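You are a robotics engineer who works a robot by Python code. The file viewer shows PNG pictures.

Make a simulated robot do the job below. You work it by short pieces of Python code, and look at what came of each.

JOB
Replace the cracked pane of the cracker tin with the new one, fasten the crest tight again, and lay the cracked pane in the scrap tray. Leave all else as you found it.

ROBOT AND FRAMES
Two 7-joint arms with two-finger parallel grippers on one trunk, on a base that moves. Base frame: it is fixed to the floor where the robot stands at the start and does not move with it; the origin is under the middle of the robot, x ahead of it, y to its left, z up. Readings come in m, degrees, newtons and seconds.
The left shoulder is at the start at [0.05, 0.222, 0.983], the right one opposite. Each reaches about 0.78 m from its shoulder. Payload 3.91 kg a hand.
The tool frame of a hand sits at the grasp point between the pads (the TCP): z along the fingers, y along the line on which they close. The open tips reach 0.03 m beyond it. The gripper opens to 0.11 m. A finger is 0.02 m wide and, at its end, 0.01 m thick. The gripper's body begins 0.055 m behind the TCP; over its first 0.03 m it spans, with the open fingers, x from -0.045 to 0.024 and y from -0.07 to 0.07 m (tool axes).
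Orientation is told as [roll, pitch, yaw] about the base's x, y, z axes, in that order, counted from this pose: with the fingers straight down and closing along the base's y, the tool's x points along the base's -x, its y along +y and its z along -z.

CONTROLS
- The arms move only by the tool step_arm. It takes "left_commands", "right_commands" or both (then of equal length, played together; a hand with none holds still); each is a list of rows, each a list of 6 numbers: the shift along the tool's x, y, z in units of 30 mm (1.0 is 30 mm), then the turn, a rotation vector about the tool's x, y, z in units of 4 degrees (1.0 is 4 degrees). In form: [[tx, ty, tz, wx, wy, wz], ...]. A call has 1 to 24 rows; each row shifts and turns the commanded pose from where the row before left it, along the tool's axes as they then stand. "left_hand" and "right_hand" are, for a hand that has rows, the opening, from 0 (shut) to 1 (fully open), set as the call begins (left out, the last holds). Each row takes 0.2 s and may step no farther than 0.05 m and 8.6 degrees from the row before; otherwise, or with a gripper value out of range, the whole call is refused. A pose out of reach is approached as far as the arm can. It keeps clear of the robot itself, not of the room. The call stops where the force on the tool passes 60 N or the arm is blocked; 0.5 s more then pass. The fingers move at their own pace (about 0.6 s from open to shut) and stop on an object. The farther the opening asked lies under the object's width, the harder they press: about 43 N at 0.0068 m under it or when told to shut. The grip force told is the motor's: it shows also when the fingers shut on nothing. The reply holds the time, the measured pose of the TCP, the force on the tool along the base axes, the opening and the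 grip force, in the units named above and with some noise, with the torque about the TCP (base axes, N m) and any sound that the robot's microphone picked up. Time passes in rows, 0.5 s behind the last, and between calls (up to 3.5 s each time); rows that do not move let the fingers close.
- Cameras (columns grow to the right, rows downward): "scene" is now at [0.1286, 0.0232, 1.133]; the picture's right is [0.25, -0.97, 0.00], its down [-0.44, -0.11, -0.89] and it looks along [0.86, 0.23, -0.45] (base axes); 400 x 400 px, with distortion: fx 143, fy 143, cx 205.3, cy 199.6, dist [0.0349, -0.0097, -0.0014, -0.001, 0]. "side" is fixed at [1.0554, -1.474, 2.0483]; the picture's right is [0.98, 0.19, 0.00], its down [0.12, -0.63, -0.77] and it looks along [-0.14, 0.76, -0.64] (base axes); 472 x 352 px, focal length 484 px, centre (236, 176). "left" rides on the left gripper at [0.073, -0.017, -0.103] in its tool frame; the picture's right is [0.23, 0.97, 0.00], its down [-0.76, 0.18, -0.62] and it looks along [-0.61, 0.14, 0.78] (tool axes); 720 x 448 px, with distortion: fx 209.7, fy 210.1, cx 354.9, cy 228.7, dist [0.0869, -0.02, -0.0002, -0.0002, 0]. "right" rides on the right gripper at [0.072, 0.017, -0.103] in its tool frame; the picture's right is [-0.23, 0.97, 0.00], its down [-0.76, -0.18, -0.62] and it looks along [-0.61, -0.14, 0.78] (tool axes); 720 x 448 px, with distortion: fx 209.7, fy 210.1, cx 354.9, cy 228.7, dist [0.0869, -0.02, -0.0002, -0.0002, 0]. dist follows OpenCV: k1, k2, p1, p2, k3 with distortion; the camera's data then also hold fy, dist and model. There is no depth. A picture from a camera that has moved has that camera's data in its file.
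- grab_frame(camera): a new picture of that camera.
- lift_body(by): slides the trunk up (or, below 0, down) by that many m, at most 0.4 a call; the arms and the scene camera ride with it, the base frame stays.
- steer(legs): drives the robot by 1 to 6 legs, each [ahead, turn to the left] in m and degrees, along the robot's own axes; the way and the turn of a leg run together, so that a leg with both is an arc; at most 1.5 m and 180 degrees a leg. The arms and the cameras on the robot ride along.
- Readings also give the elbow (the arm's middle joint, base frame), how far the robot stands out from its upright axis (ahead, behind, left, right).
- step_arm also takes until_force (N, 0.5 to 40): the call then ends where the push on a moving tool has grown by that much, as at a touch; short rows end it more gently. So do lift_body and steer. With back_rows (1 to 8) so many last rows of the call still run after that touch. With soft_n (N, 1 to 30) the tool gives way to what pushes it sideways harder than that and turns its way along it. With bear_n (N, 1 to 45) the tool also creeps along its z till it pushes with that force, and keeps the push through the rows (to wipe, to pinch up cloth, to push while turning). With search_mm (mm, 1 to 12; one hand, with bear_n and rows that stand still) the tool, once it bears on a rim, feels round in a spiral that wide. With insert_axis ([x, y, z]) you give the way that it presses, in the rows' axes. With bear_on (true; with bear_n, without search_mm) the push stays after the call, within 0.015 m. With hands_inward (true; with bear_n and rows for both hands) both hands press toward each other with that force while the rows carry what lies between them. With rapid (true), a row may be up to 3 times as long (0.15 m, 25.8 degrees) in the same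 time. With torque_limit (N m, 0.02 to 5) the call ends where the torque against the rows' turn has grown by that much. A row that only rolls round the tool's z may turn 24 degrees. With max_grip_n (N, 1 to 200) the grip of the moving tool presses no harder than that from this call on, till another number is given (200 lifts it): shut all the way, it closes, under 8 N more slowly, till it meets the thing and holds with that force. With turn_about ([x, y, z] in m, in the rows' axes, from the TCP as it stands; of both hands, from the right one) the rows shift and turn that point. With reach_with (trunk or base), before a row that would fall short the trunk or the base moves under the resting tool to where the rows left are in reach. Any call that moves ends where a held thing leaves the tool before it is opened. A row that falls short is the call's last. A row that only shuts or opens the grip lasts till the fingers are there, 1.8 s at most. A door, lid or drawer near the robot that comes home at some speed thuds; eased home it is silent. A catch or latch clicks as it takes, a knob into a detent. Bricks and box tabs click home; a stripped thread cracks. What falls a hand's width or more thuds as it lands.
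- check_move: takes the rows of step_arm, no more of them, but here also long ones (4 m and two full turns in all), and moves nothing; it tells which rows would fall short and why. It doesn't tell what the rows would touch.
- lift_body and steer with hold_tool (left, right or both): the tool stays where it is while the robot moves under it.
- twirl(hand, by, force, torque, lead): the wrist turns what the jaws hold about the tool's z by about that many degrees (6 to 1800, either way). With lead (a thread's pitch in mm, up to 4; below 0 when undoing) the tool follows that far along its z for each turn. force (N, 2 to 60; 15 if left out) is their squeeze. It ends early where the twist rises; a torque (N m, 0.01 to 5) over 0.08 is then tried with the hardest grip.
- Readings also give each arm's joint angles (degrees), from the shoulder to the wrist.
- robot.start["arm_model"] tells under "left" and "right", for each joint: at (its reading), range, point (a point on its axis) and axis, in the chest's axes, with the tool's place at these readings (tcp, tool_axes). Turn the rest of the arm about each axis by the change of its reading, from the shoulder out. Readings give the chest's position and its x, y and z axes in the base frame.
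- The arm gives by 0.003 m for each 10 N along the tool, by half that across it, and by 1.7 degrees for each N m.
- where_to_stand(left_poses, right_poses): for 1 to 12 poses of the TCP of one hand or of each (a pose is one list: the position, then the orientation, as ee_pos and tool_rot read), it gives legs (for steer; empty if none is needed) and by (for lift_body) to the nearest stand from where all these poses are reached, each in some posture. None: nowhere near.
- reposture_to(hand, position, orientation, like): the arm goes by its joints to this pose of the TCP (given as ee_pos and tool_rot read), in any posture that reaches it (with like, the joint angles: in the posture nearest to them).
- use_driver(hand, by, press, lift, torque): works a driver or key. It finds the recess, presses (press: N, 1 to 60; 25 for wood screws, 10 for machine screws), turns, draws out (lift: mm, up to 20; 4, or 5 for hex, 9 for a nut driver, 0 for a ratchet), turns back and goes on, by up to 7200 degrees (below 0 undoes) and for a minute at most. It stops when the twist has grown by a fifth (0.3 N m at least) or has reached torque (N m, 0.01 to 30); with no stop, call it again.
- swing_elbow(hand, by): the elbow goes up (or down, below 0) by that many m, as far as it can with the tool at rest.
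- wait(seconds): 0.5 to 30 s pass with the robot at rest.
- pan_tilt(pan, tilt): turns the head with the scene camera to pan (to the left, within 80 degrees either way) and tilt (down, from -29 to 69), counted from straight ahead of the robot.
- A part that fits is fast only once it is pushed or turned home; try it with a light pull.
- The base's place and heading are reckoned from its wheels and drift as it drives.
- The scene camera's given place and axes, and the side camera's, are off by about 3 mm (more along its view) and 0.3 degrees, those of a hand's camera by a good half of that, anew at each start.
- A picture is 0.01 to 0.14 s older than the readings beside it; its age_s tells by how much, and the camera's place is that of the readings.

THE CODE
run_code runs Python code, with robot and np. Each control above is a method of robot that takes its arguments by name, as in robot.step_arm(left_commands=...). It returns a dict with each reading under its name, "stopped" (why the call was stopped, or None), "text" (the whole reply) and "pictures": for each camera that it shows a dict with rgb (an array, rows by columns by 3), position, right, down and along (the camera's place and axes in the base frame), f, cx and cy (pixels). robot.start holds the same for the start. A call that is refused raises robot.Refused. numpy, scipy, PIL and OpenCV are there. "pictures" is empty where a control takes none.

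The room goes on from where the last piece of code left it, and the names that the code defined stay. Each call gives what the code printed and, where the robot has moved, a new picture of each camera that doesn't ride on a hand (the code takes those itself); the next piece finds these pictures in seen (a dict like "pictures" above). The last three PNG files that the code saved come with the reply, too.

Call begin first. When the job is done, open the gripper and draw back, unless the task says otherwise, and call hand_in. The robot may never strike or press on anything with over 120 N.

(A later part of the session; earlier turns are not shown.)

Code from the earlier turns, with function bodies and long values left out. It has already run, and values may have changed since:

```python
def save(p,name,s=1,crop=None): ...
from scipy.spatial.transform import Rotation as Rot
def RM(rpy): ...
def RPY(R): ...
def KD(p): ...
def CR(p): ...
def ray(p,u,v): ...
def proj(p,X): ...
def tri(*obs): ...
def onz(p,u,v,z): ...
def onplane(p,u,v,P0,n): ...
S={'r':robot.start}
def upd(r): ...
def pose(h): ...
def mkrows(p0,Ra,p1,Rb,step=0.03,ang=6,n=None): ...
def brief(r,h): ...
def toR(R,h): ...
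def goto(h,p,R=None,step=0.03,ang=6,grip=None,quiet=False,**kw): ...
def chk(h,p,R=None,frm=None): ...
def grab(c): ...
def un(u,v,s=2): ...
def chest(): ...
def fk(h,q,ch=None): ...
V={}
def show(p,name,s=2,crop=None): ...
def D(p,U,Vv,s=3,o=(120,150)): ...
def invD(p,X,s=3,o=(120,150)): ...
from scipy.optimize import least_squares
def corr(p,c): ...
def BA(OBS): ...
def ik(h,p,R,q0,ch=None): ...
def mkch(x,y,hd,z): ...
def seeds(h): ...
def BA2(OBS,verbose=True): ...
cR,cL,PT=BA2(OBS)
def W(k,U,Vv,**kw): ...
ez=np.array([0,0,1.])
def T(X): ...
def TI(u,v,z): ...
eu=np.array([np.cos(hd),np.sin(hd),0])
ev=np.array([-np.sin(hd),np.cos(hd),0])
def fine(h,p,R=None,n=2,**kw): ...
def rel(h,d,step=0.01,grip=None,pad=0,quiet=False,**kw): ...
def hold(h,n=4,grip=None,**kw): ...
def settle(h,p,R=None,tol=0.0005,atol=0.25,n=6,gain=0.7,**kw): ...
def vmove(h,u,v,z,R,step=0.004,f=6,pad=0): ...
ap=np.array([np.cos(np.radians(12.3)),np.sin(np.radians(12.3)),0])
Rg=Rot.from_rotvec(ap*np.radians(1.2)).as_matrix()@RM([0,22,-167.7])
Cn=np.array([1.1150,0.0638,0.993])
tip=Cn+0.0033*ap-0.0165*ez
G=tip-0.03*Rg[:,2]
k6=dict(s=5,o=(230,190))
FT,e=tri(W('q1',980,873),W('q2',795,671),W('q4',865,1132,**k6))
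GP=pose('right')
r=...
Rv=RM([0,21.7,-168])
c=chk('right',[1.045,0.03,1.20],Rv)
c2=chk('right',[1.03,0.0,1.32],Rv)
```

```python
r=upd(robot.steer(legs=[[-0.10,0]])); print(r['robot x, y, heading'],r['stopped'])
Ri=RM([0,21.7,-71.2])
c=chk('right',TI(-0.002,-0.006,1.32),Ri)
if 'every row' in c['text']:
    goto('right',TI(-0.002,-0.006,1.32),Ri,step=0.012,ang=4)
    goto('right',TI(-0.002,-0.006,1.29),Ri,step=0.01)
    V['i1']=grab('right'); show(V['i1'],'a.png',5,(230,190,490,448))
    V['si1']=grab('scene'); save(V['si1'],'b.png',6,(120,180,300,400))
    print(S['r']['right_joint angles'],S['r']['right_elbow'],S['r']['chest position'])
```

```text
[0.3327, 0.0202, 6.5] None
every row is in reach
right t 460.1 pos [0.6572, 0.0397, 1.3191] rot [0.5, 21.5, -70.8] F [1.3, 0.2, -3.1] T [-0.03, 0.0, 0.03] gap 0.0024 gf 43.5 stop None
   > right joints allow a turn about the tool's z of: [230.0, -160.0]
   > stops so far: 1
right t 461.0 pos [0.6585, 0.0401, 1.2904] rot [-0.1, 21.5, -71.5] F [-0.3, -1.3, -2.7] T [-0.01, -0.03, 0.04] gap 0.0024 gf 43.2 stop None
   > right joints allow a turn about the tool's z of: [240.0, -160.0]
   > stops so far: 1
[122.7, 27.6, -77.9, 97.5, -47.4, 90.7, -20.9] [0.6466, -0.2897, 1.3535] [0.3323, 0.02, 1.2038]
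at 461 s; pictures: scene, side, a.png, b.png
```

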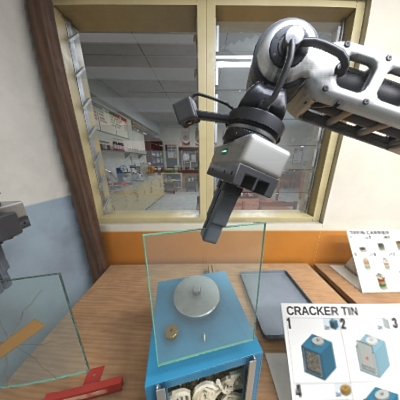

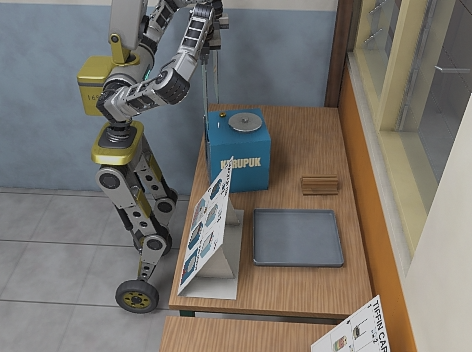

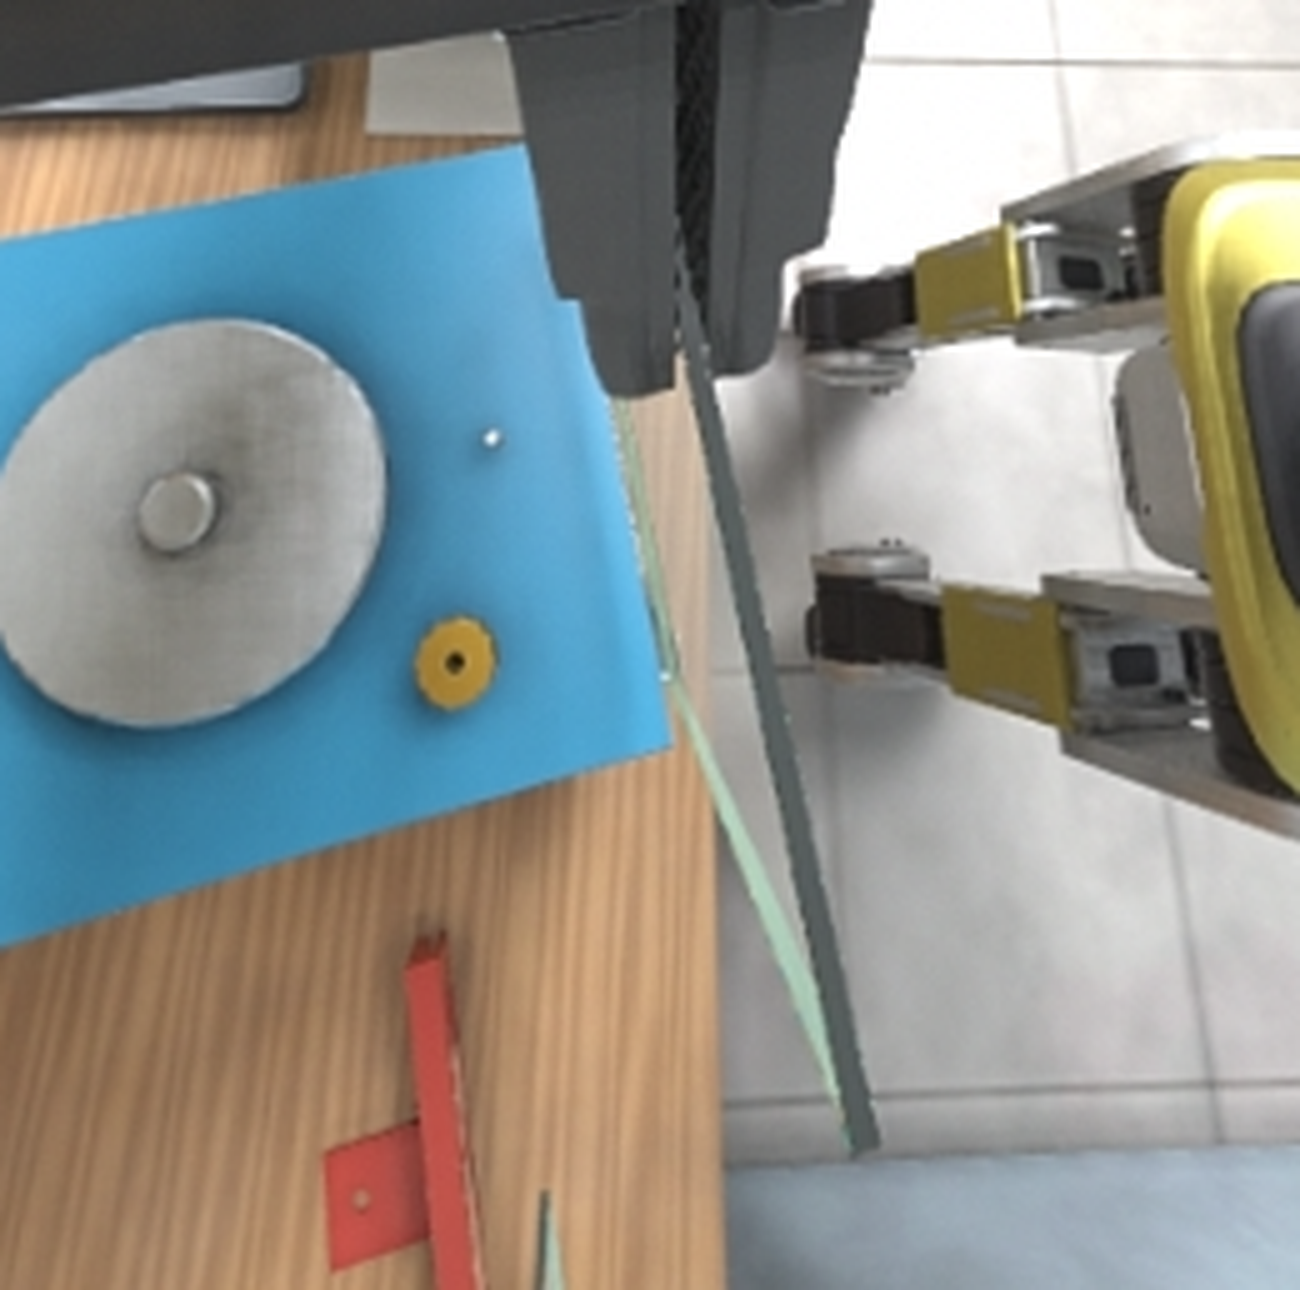

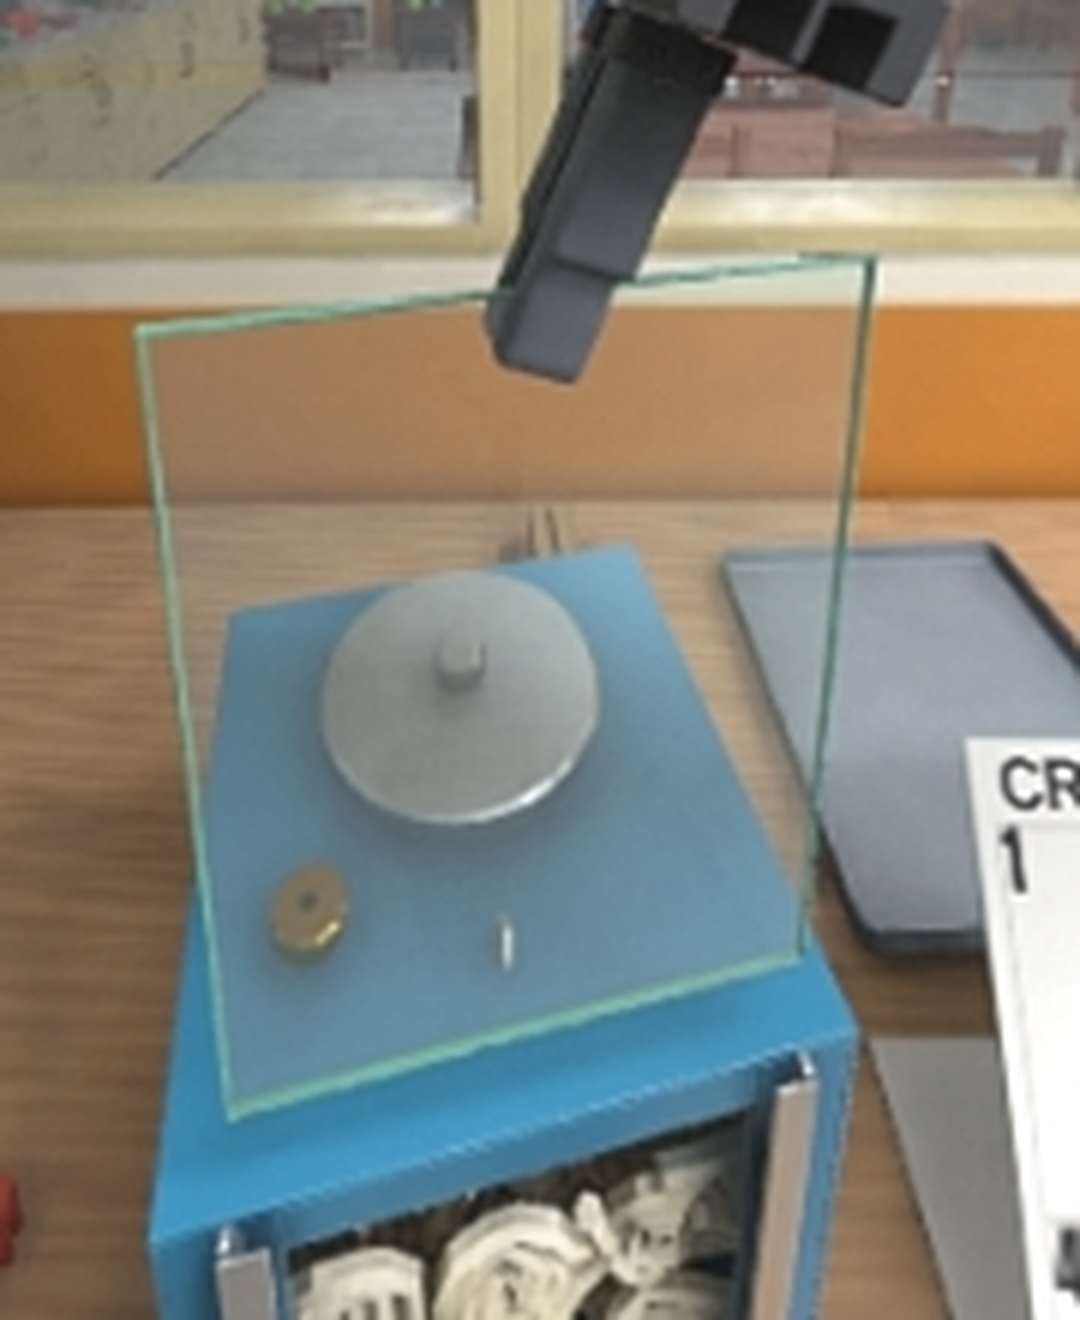

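```python
def gavg(c,n=4):
    ps=[grab(c) for i in range(n)]; p=dict(ps[-1])
    p['rgb']=np.mean([q['rgb'].astype(float) for q in ps],0).round().astype(np.uint8)
    for k in ('position','right','down','along'): p[k]=np.mean([q[k] for q in ps],0)
    return p
# pane corners in the right tool frame, from the grasp
pg,Rgm=GP; dn=Rot.from_rotvec(ap*np.radians(1.2)).as_matrix()@(-ez)
FTw=np.array([1.2016,0.0828,0.9908]); Wd,Ht=0.175,0.247
PW=np.array([FTw,FTw-Wd*ap,FTw+Ht*dn,FTw-Wd*ap+Ht*dn])
PANE=(PW-pg)@Rgm; print(PANE); PANE[:,1]=0
def pane_now():
    p,R=pose('right'); return np.array([T(x) for x in p+PANE@R.T])
print(pane_now()); print(invD(corr(V['i1'],cR),pose('right')[0]+PANE@pose('right')[1].T,**k6))
r=rel('right',[0,0,1.264-pose('right')[0][2]],step=0.003,until_force=2); print(pane_now())
V['i2']=gavg('right'); show(V['i2'],'a.png',12,(320,250,400,350))
V['si2']=gavg('scene'); save(V['si2'],'b.png',10,(135,325,275,400))
save(V['sp'],'c.png',5,(110,200,310,400))
```

```text
[[ 0.085  -0.0015  0.0512]
 [-0.0775 -0.0008 -0.0135]
 [-0.0063 -0.0015  0.2807]
 [-0.1689 -0.0008  0.216 ]]
[[-0.0009  0.0926  1.2739]
 [-0.0017 -0.0824  1.2746]
 [-0.0013  0.0917  1.0269]
 [-0.0021 -0.0833  1.0276]]
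[[ 860.0253 1154.0999]
 [ 562.3316 -236.0338]
 [ 672.7671  689.8522]
 [ 576.3458  182.0669]]
right t 463.1 pos [0.6572, 0.0389, 1.264] rot [-0.1, 21.5, -71.5] F [0.3, 0.6, -2.8] T [-0.04, -0.01, 0.0] gap 0.0024 gf 43.4 stop None
   > right joints allow a turn about the tool's z of: [240.0, -160.0]
   > stops so far: 1
   tin: [-0.003 -0.006  1.264]
[[-0.0025  0.0919  1.2475]
 [-0.0033 -0.0831  1.2482]
 [-0.0029  0.091   1.0005]
 [-0.0037 -0.084   1.0012]]
at 463 s; pictures: scene, side, a.png, b.png, c.png
```

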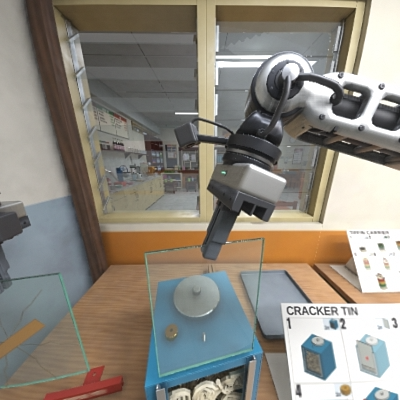

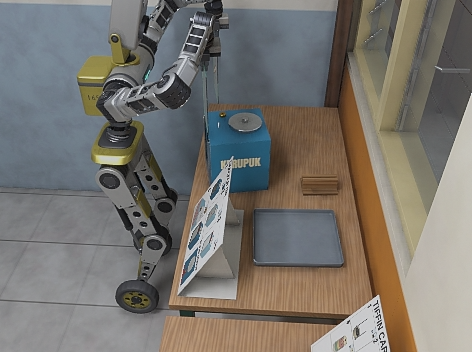

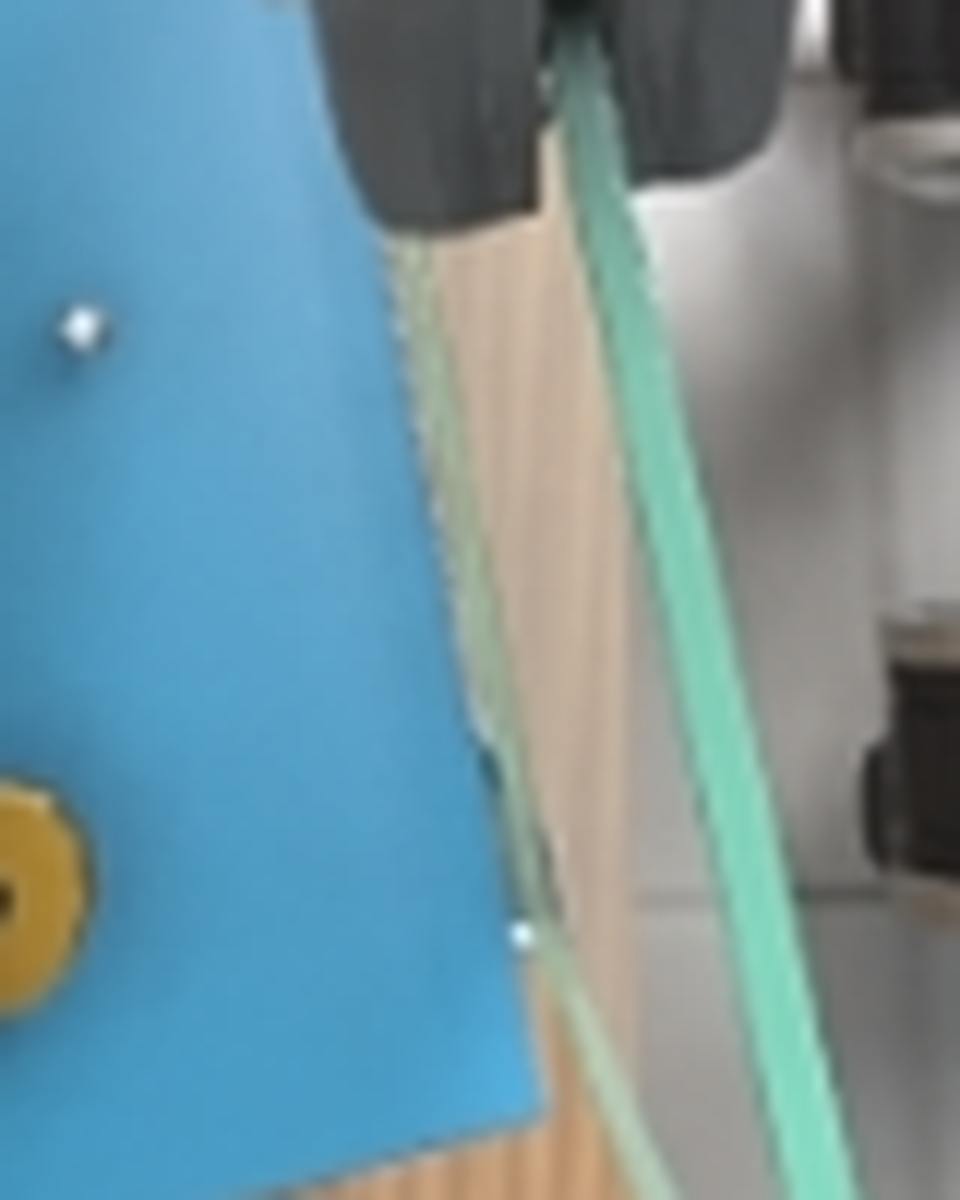

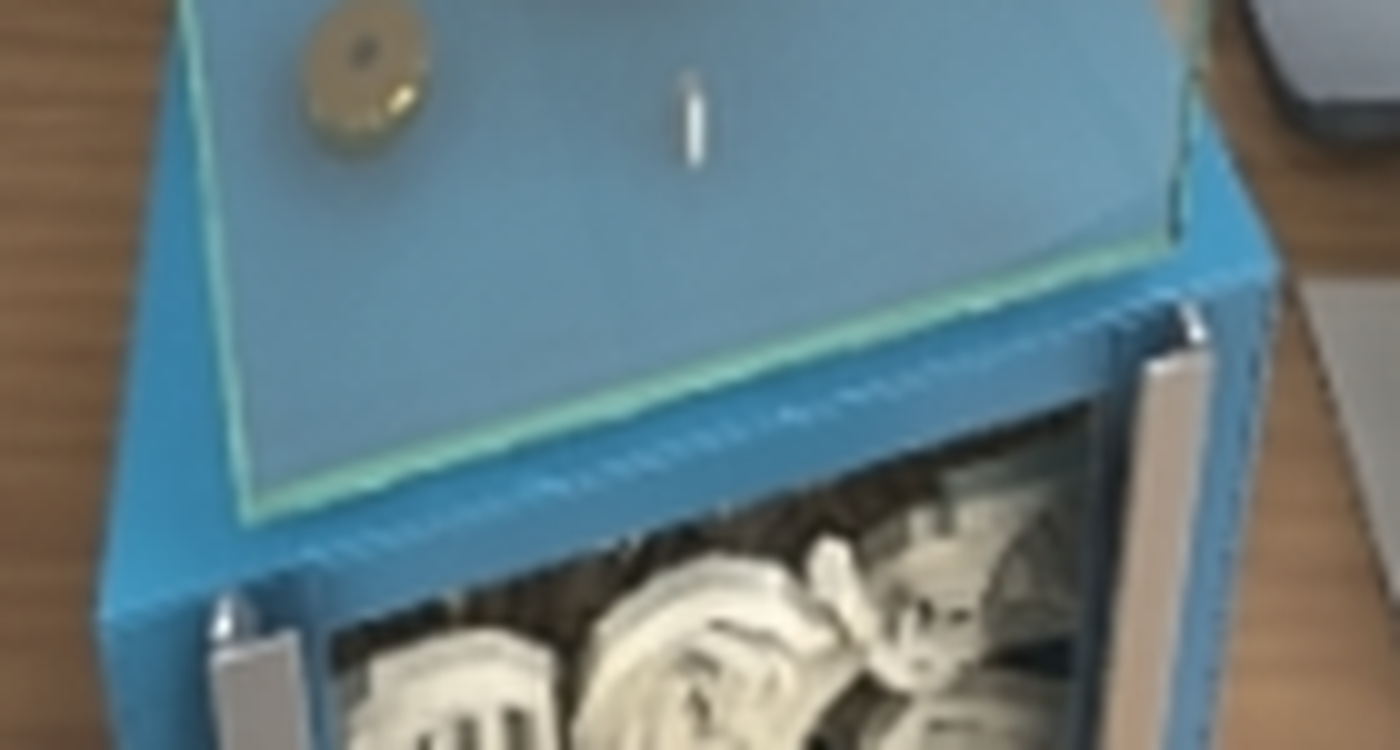

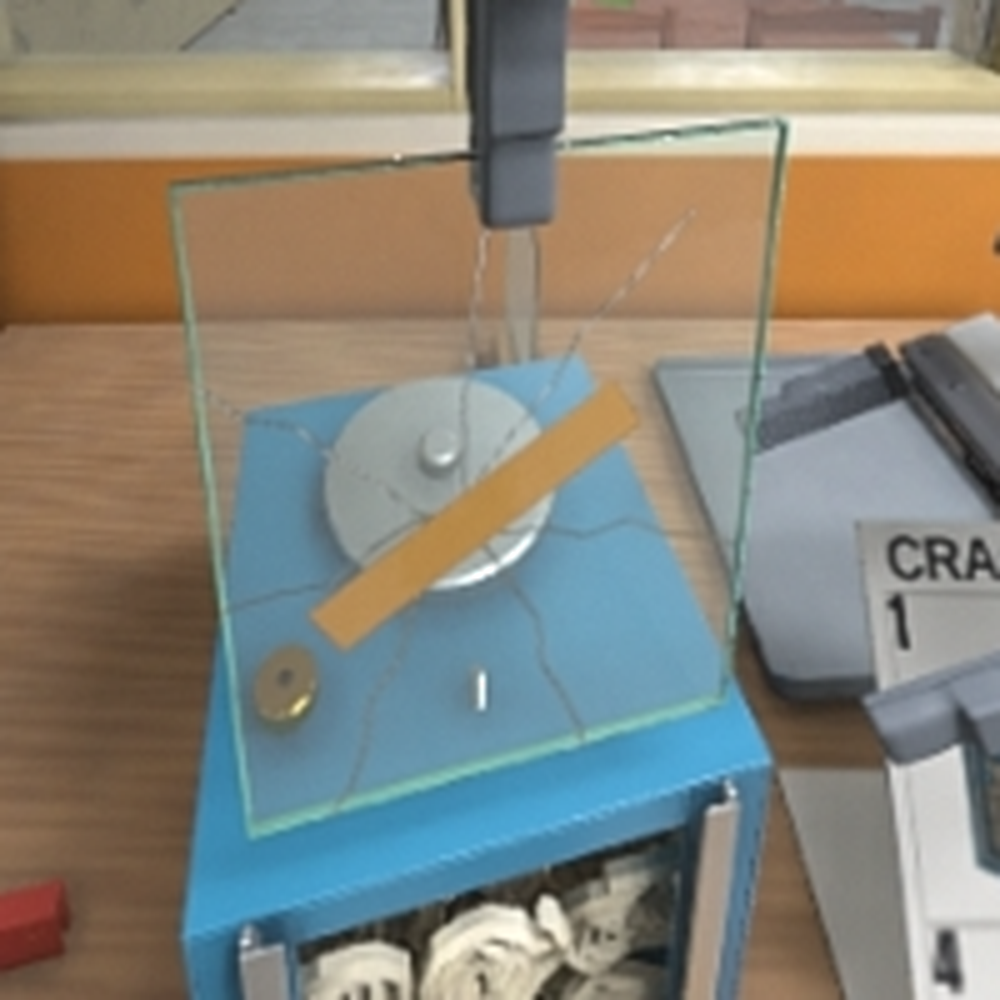

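```python
def SP(p,U,Vv,s=10,o=(135,325)): return (p,o[0]+(U+.5)/s-.5,o[1]+(Vv+.5)/s-.5)
s=V['si2']
for nm,uv,u in [('paneL',(243,525),-0.0045),('paneR',(1181,251),-0.0052),('tinL',(98,622),0),('tinR',(1281,266),0),('railL',(209,655),-0.0065),('railR',(1210,350),-0.0065),('railLi',(298,633),-0.0065),('railRi',(1143,369),-0.0065)]:
    print(nm,T(onplane(*SP(s,*uv),TI(u,0,0),eu)))
k12=dict(s=12,o=(320,250))
for nm,uv,z in [('tinFL',(547,1110),0.991),('tin edge',(398,300),0.991),('tin edge',(452,600),0.991),('stud',(82,327),1.011),('pane',(420,300),1.0007),('pane',(482,600),1.0007),('pane',(540,900),1.0007),('rail',(522,935),0.988)]:
    print(nm,T(onz(*W('i2',*uv,**k12),z)))
```

```text
paneL [-0.0045  0.0965  1.0028]
paneR [-0.0052 -0.085   1.0033]
tinL [-0.      0.1236  0.9791]
tinR [ 0.     -0.1136  0.979 ]
railL [-0.0065  0.1042  0.975 ]
railR [-0.0066 -0.0935  0.9735]
railLi [-0.0066  0.0889  0.9735]
railRi [-0.0065 -0.0783  0.974 ]
tinFL [-0.0001  0.116   0.991 ]
tin edge [-0.0007  0.0081  0.991 ]
tin edge [-0.0002  0.0508  0.991 ]
stud [0.0445 0.0029 1.011 ]
pane [-0.0035  0.0092  1.0007]
pane [-0.004   0.0511  1.0007]
pane [-0.004   0.0895  1.0007]
rail [-0.0013  0.0954  0.988 ]
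at 463 s; pictures: none, as the robot has not moved
```

```python
sp=V['sp']; k=dict(s=5,o=(110,200))
kn=[(TI(0,0.114,0.991),(183,937)),(TI(0,-0.114,0.991),(771,762)),(TI(0.228,-0.114,0.991),(581,354)),(TI(0.228,0.114,0.991),(246,410)),(PT['plac'],(857,522)),(PT['stud'],(480,672)),
    (TI(-0.004,0.0882,1.2804),(170,185)),(TI(-0.004,-0.0868,1.2804),(789,119))]
for X,uv in kn: print(proj(sp,X)[0],np.array(SP(sp,*uv,**k)[1:]))
def f(c): return np.r_[np.concatenate([(proj(corr(sp,c),X)[0]-np.array(SP(sp,*uv,**k)[1:]))/0.4 for X,uv in kn]),c[:3]/0.005,c[3:]/0.006]
so=least_squares(f,np.zeros(6),x_scale=1e-3); cS=so.x; print(cS,so.fun.round(1))
for nm,uv in [('oldBL',(250,838)),('oldBR',(724,707))]: print(nm,T(onplane(*SP(corr(sp,cS),*uv,**k),TI(-0.003,0,0),eu)))
s=corr(V['si2'],cS)
for nm,uv,u in [('paneL',(243,525),-0.0055),('paneR',(1181,251),-0.005),('tinL',(98,622),0),('tinR',(1281,266),0),('railL',(209,655),-0.0065),('railR',(1210,350),-0.0065)]:
    print(nm,T(onplane(*SP(s,*uv),TI(u,0,0),eu)))
s=corr(V['si1'],cS)
for nm,uv,u in [('paneTL',(135,328),-0.0025),('paneTR',(876,256),-0.0032),('paneBL',(229,1121),-0.003),('paneBR',(804,963),-0.0035)]:
    print(nm,T(onplane(*SP(s,*uv,s=6,o=(120,180)),TI(u,0,0),eu)))
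save(grab('side'),'a.png',8,(170,30,290,170))
```

```text
[149.8481 381.397 ] [146.2 387. ]
[264.1392 348.0841] [263.8 352. ]
[226.4427 269.7156] [225.8 270.4]
[161.0999 280.4642] [158.8 281.6]
[280.5853 301.3711] [281. 304.]
[206.859  329.8617] [205.6 334. ]
[149.969  234.4368] [143.6 236.6]
[268.5162 222.9088] [267.4 223.4]
[ 0.0055 -0.0003  0.0078 -0.     -0.0023  0.0035] [-0.5  0.5  0.4  0.3  0.1  1.1  1.3  1.1 -0.4 -1.4 -1.1 -1.6  0.1 -0.5  0.5  0.9  1.1 -0.1  1.6 -0.  -0.4  0.6]
oldBL [-0.003   0.0875  1.0373]
oldBR [-0.003  -0.0868  1.0366]
paneL [-0.0055  0.0893  1.0167]
paneR [-0.005  -0.0854  1.0146]
tinL [-0.      0.1158  0.9915]
tinR [-0.     -0.1128  0.9912]
railL [-0.0065  0.097   0.9881]
railR [-0.0065 -0.0932  0.9865]
paneTL [-0.0025  0.0892  1.2818]
paneTR [-0.0032 -0.0855  1.2814]
paneBL [-0.003   0.0894  1.0386]
paneBR [-0.0035 -0.0863  1.0375]
at 463 s; pictures: a.png
```

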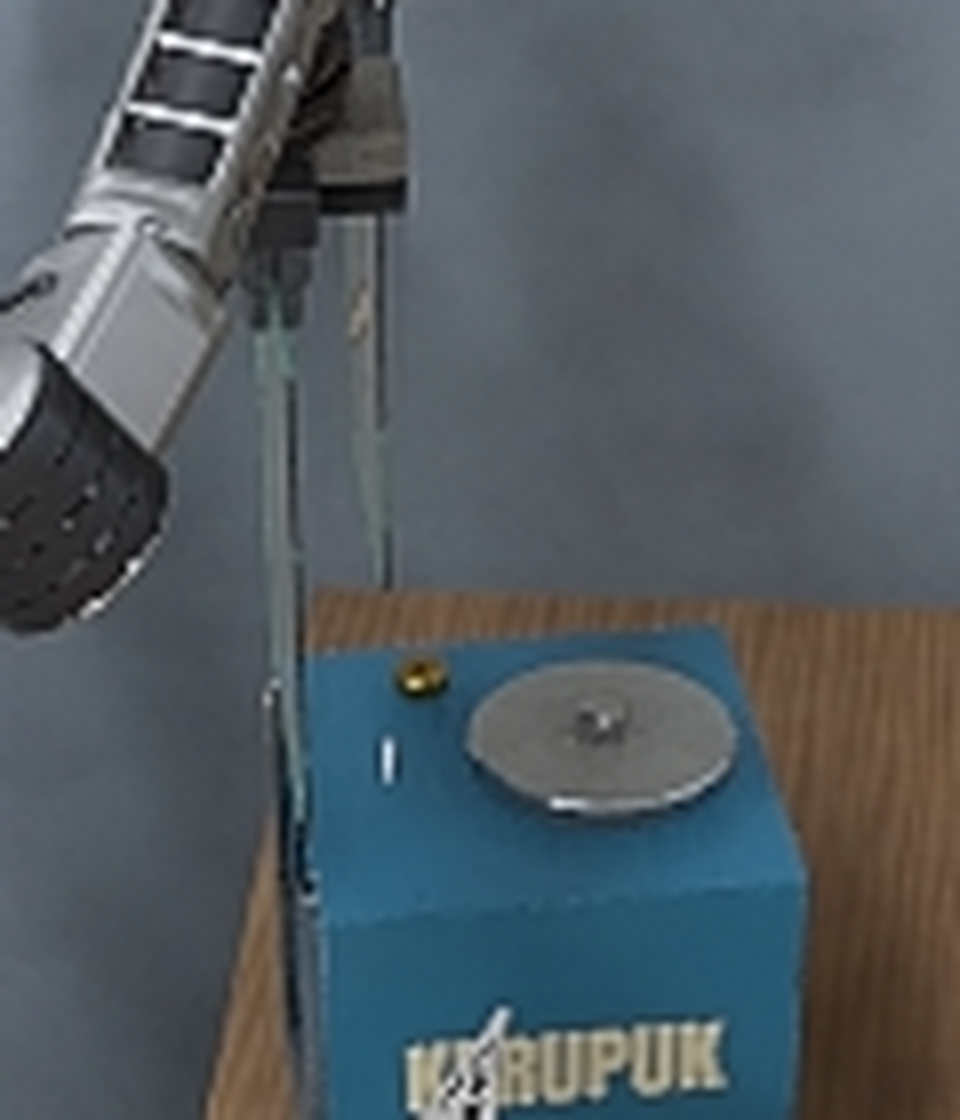

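```python
def ins(du,dv,dz,step=0.001,f=2.0,h='right'):
    p0,Ra=pose(h); rows=mkrows(p0,Ra,p0+du*eu+dv*ev+dz*ez,Ra,step)
    assert len(rows)<=24
    r=upd(robot.step_arm(**{h+'_commands':rows},until_force=f))
    r2=upd(robot.wait(seconds=0.5)); F=np.array(r2[h+'_wrist_force']);Tq=np.array(r2[h+'_wrist_torque'])
    print('STOP' if r['stopped'] else 'ok',T(r2[h+'_ee_pos']),r2[h+'_tool_rot'],'F',np.array([F@eu,F@ev,F[2]]).round(1),'T',np.array([Tq@eu,Tq@ev,Tq[2]]).round(2),'gap',r2[h+'_finger_gap'],[l for l in r['text'].split('\n') if 'sound' in l or 'heard' in l or 'reach' in l])
    if h=='right' and 'PANE' in globals(): print('     bottom',pane_now()[2:].ravel())
    return r
r=ins(0.001,0,-0.016,step=0.002)
V['i3']=gavg('right'); show(V['i3'],'a.png',12,(320,250,400,350))
V['si3']=gavg('scene'); save(V['si3'],'b.png',10,(135,325,275,400))
```

```text
ok [-0.0006 -0.0051  1.2489] [-0.1, 22.0, -71.3] F [-0.3  0.2 -3. ] T [-0.01  0.03 -0.01] gap 0.0024 []
     bottom [-0.001   0.0942  0.9863 -0.0012 -0.0808  0.9854]
at 466 s; pictures: scene, side, a.png, b.png
```

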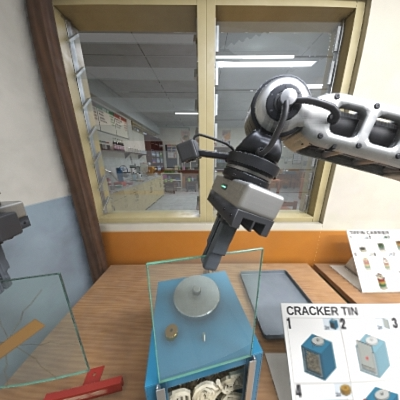

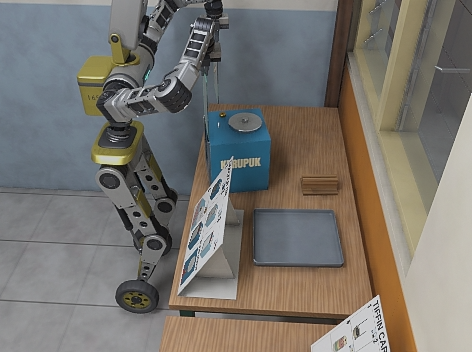

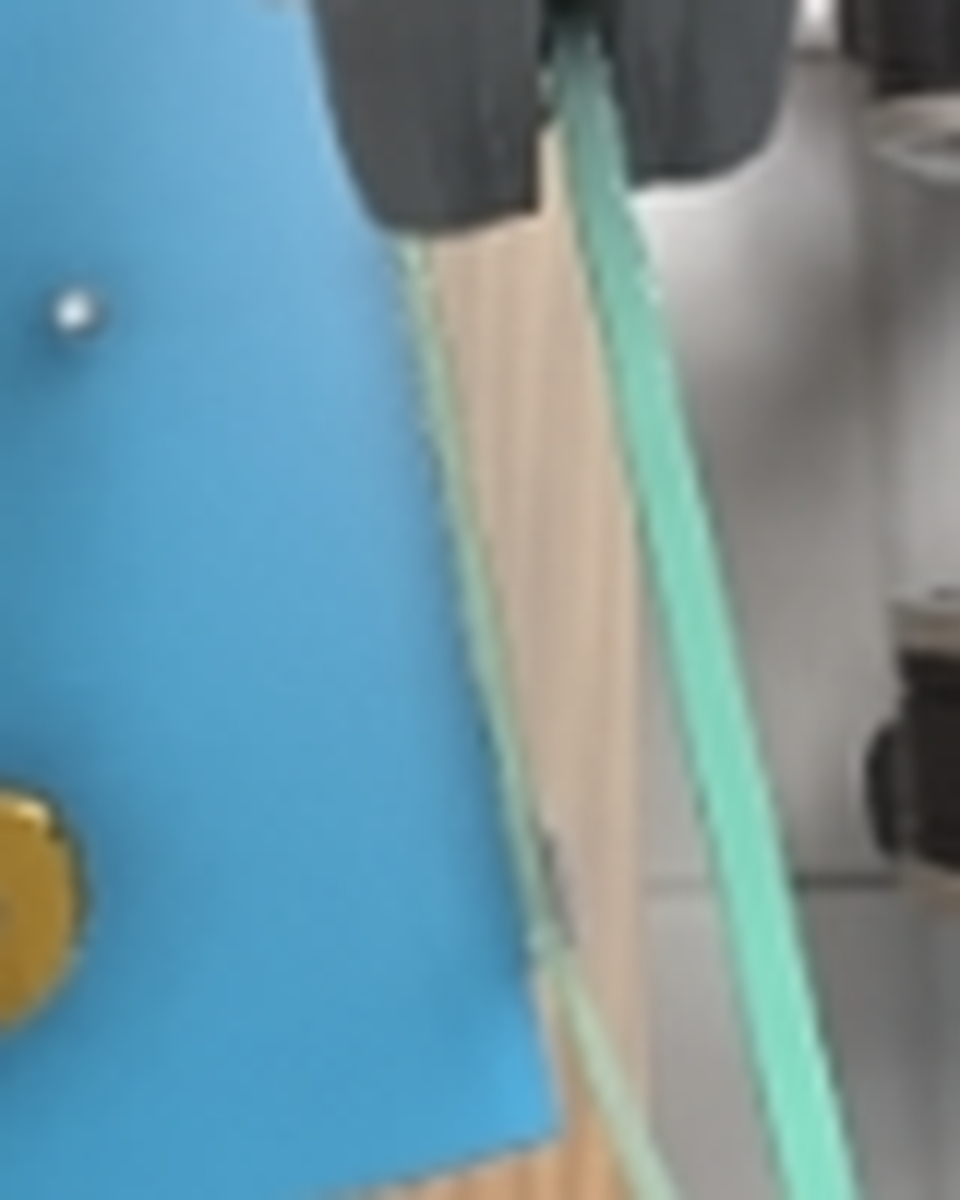

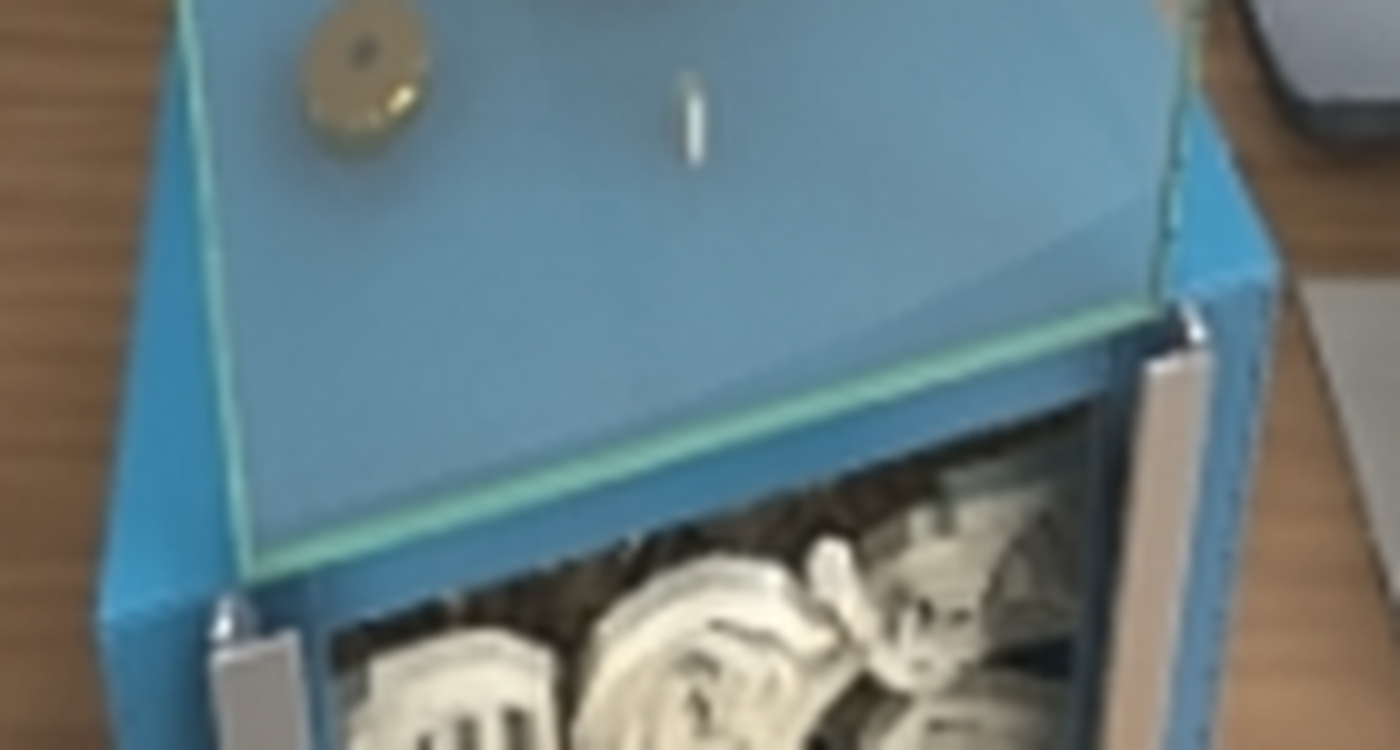

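```python
s=corr(V['si3'],cS)
for nm,uv,u in [('paneL',(243,587),-0.0035),('paneR',(1163,322),-0.003)]: print(nm,T(onplane(*SP(s,*uv),TI(u,0,0),eu)))
r=ins(-0.0011,-0.0018,0,step=0.001)
r=ins(0,0,-0.02,step=0.001)
V['i4']=gavg('right'); show(V['i4'],'a.png',12,(320,250,400,350))
V['si4']=gavg('scene'); save(V['si4'],'b.png',10,(135,325,275,400))
```

```text
paneL [-0.0035  0.091   0.9966]
paneR [-0.003  -0.0846  0.9913]
ok [-0.0009 -0.0081  1.2462] [-0.1, 22.0, -71.3] F [-0.3 -0.5 -2. ] T [-0.03 -0.01 -0.01] gap 0.0024 []
     bottom [-0.0012  0.0912  0.9836 -0.0014 -0.0838  0.9827]
ok [-0.0029 -0.0067  1.2274] [0.0, 22.0, -71.4] F [-0.1 -0.3 -2.5] T [-0.    0.02 -0.01] gap 0.0024 []
     bottom [-0.0025  0.0926  0.9648 -0.0031 -0.0824  0.9639]
at 472 s; pictures: scene, side, a.png, b.png
```

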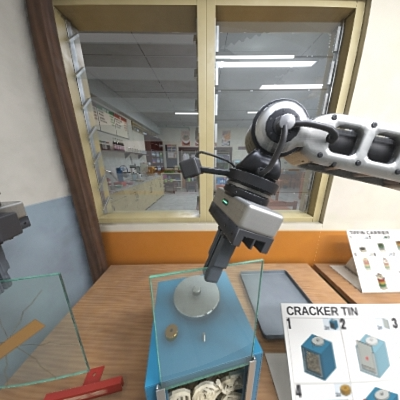

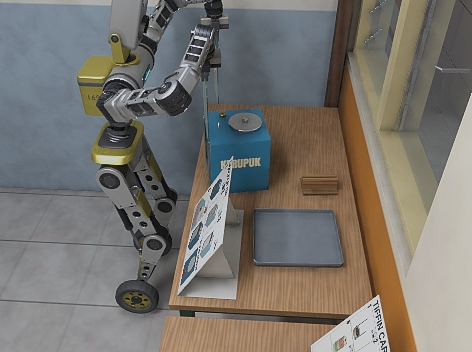

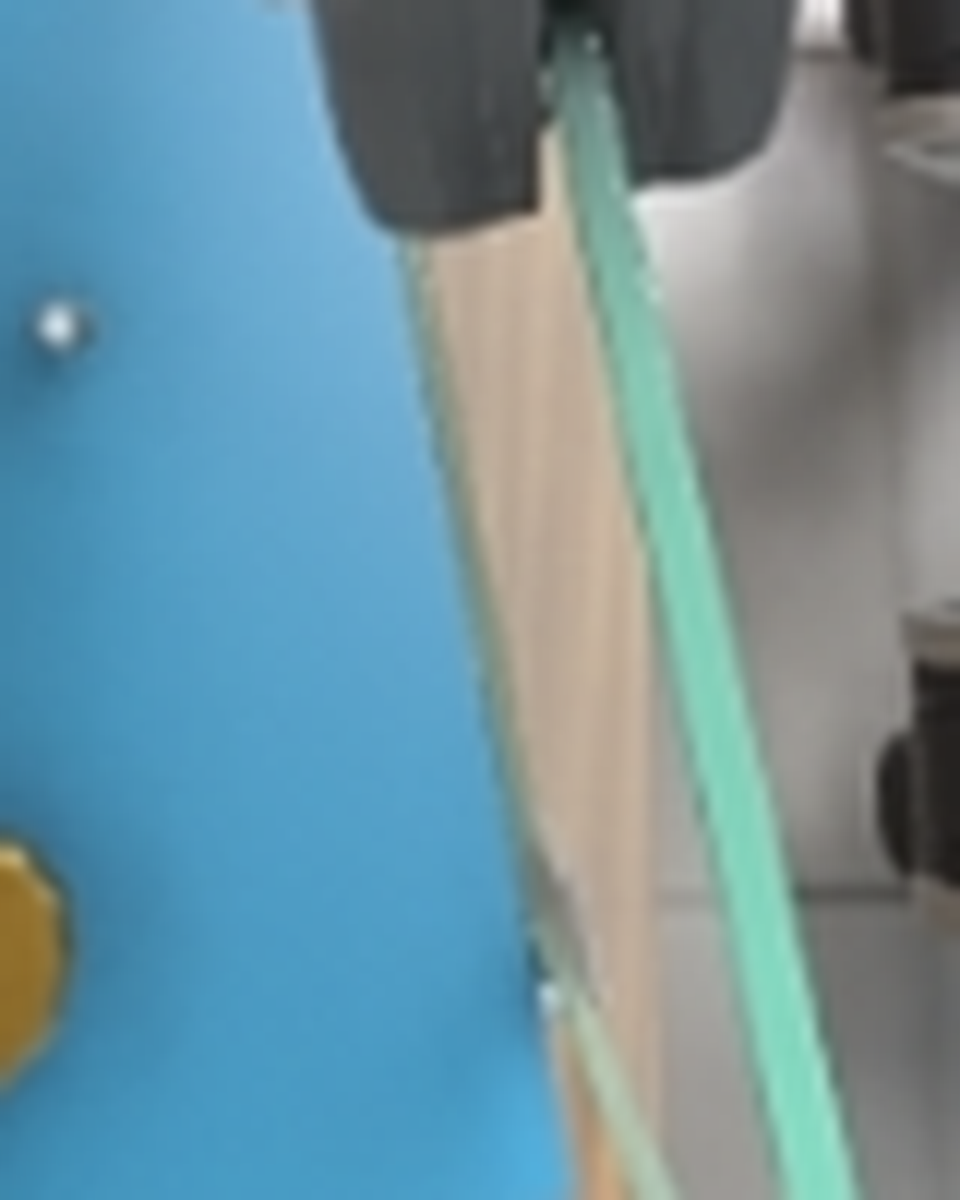

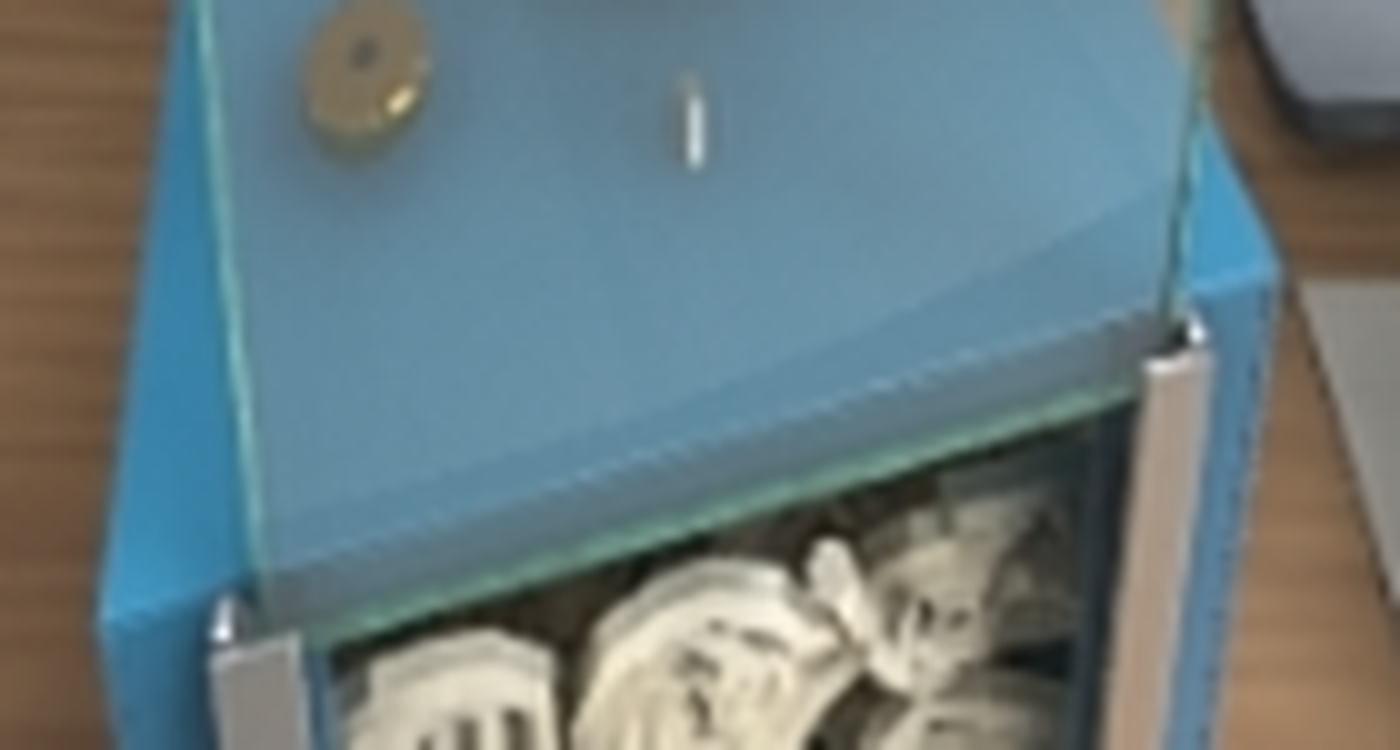

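```python
def insto(u,v,z,step=0.003,f=3,h='right'):
    t=T(pose(h)[0]); return ins(u-t[0],v-t[1],z-t[2],step,f,h)
for z in (1.19,1.15,1.11,1.07,1.045):
    r=insto(-0.0026,-0.0062,z)
    if r['stopped']: break
V['i5']=gavg('right'); show(V['i5'],'a.png',5,(230,190,490,448))
```

```text
ok [-0.0028 -0.0063  1.189 ] [-0.1, 21.9, -71.4] F [ 0.3 -0.9 -2.8] T [-0.11 -0.01  0.01] gap 0.0024 []
     bottom [-0.003   0.0926  0.9262 -0.0035 -0.0824  0.9256]
ok [-0.0029 -0.0068  1.1503] [-0.1, 22.1, -71.5] F [ 0.4  0.5 -2.7] T [-0.02 -0.02  0.  ] gap 0.0024 []
     bottom [-0.0029  0.093   0.8878 -0.0037 -0.082   0.8867]
ok [-0.002  -0.0063  1.11  ] [0.0, 21.9, -71.4] F [ 0.2 -0.2 -3.1] T [-0.18 -0.07 -0.03] gap 0.0024 []
     bottom [-0.0017  0.0925  0.8472 -0.0023 -0.0825  0.8466]
ok [-0.0017 -0.0055  1.0699] [-0.1, 21.9, -71.4] F [-0.  -1.3 -2.6] T [-0.15 -0.    0.04] gap 0.0024 []
     bottom [-0.0019  0.0933  0.8071 -0.0024 -0.0817  0.8065]
ok [-0.0025 -0.0075  1.0444] [0.0, 22.0, -71.3] F [ 3.4 -0.5 -2.6] T [-0.03 -0.14  0.01] gap 0.0024 []
     bottom [-0.0024  0.0918  0.7818 -0.0027 -0.0832  0.7809]
at 490 s; pictures: scene, side, a.png
```

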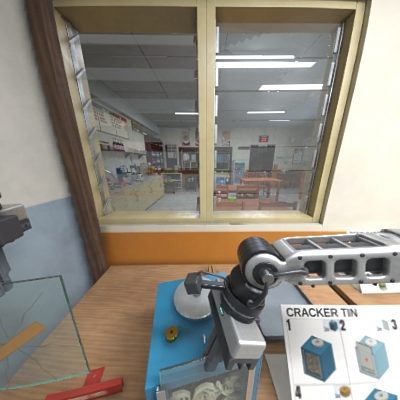

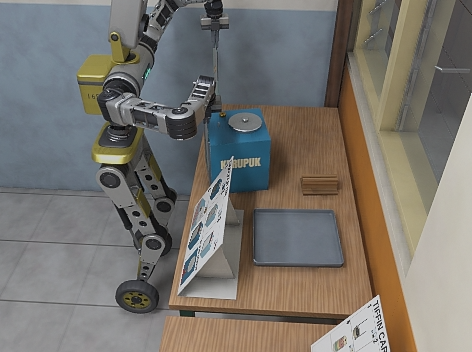

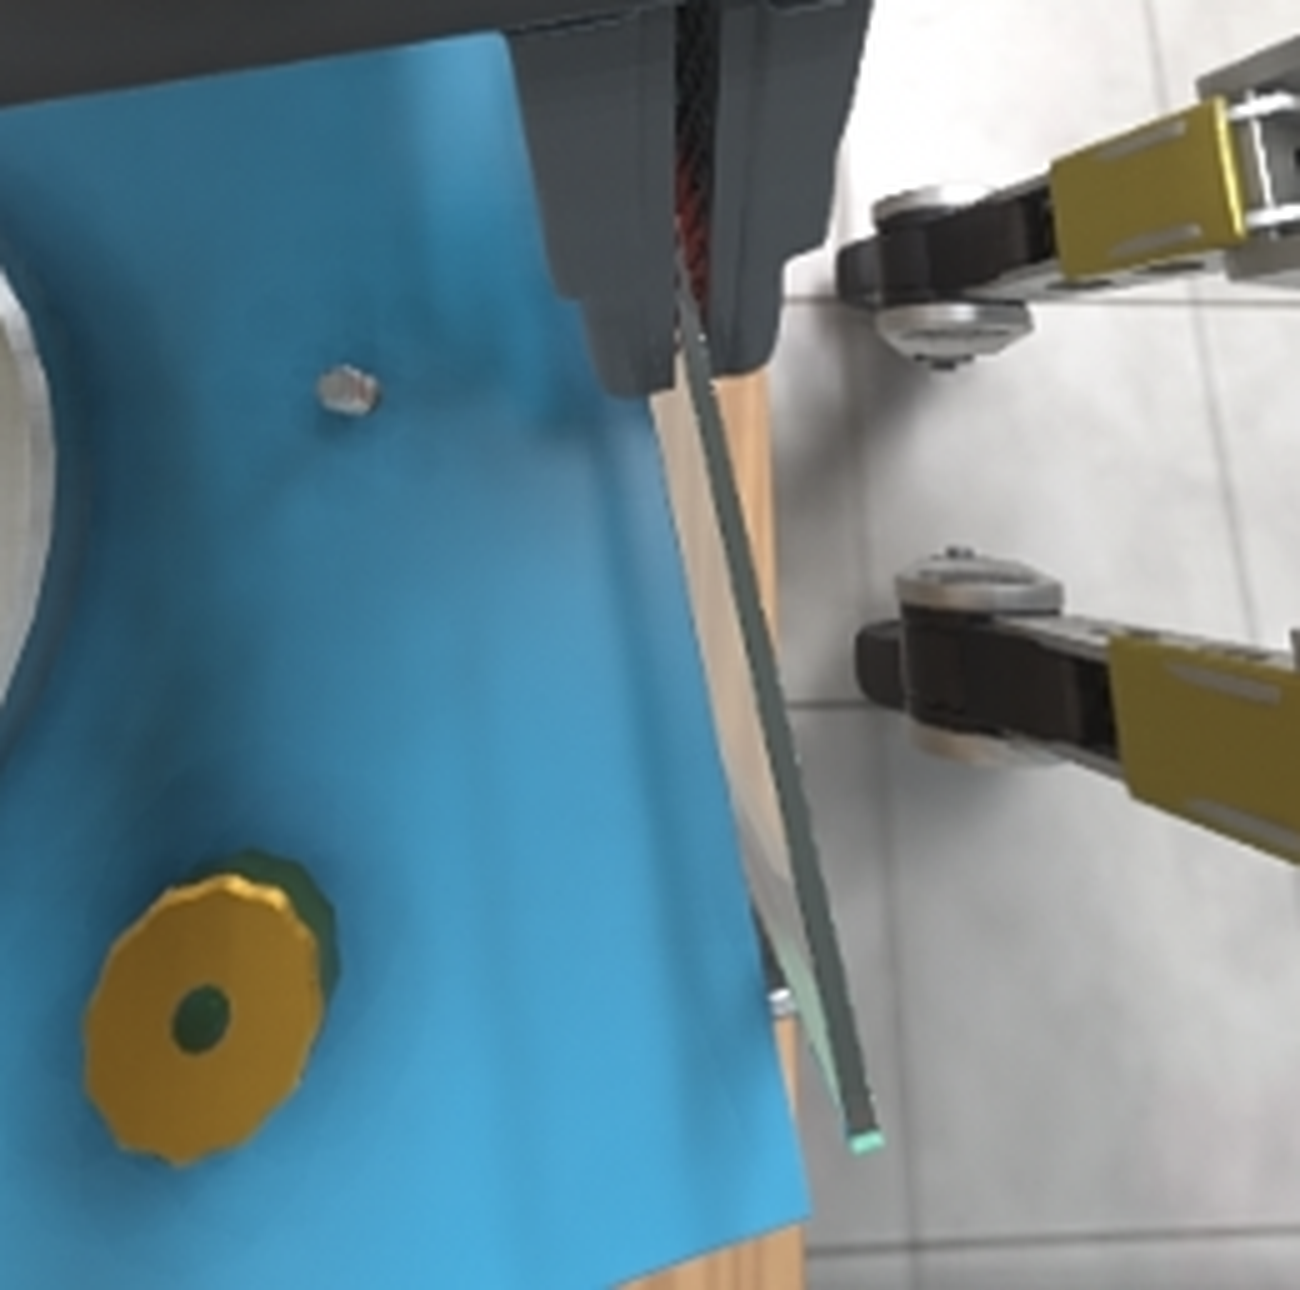

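```python
r=ins(0.0012,0.0005,-0.004,step=0.001,f=5)
r=ins(0,0,-0.022,step=0.001,f=4)
```

```text
ok [-0.0026 -0.0068  1.041 ] [-0.3, 22.0, -71.3] F [ 0.5  0.  -2.9] T [-0.03 -0.05  0.  ] gap 0.0024 []
     bottom [-0.0039  0.0925  0.7784 -0.0038 -0.0825  0.7775]
STOP [-0.0023 -0.0078  1.0228] [-0.3, 22.0, -71.4] F [ 0.  -1.5 -3.2] T [-0.06 -0.04  0.03] gap 0.0024 []
     bottom [-0.0034  0.0915  0.7602 -0.0037 -0.0835  0.7593]
at 496 s; pictures: scene, side
```

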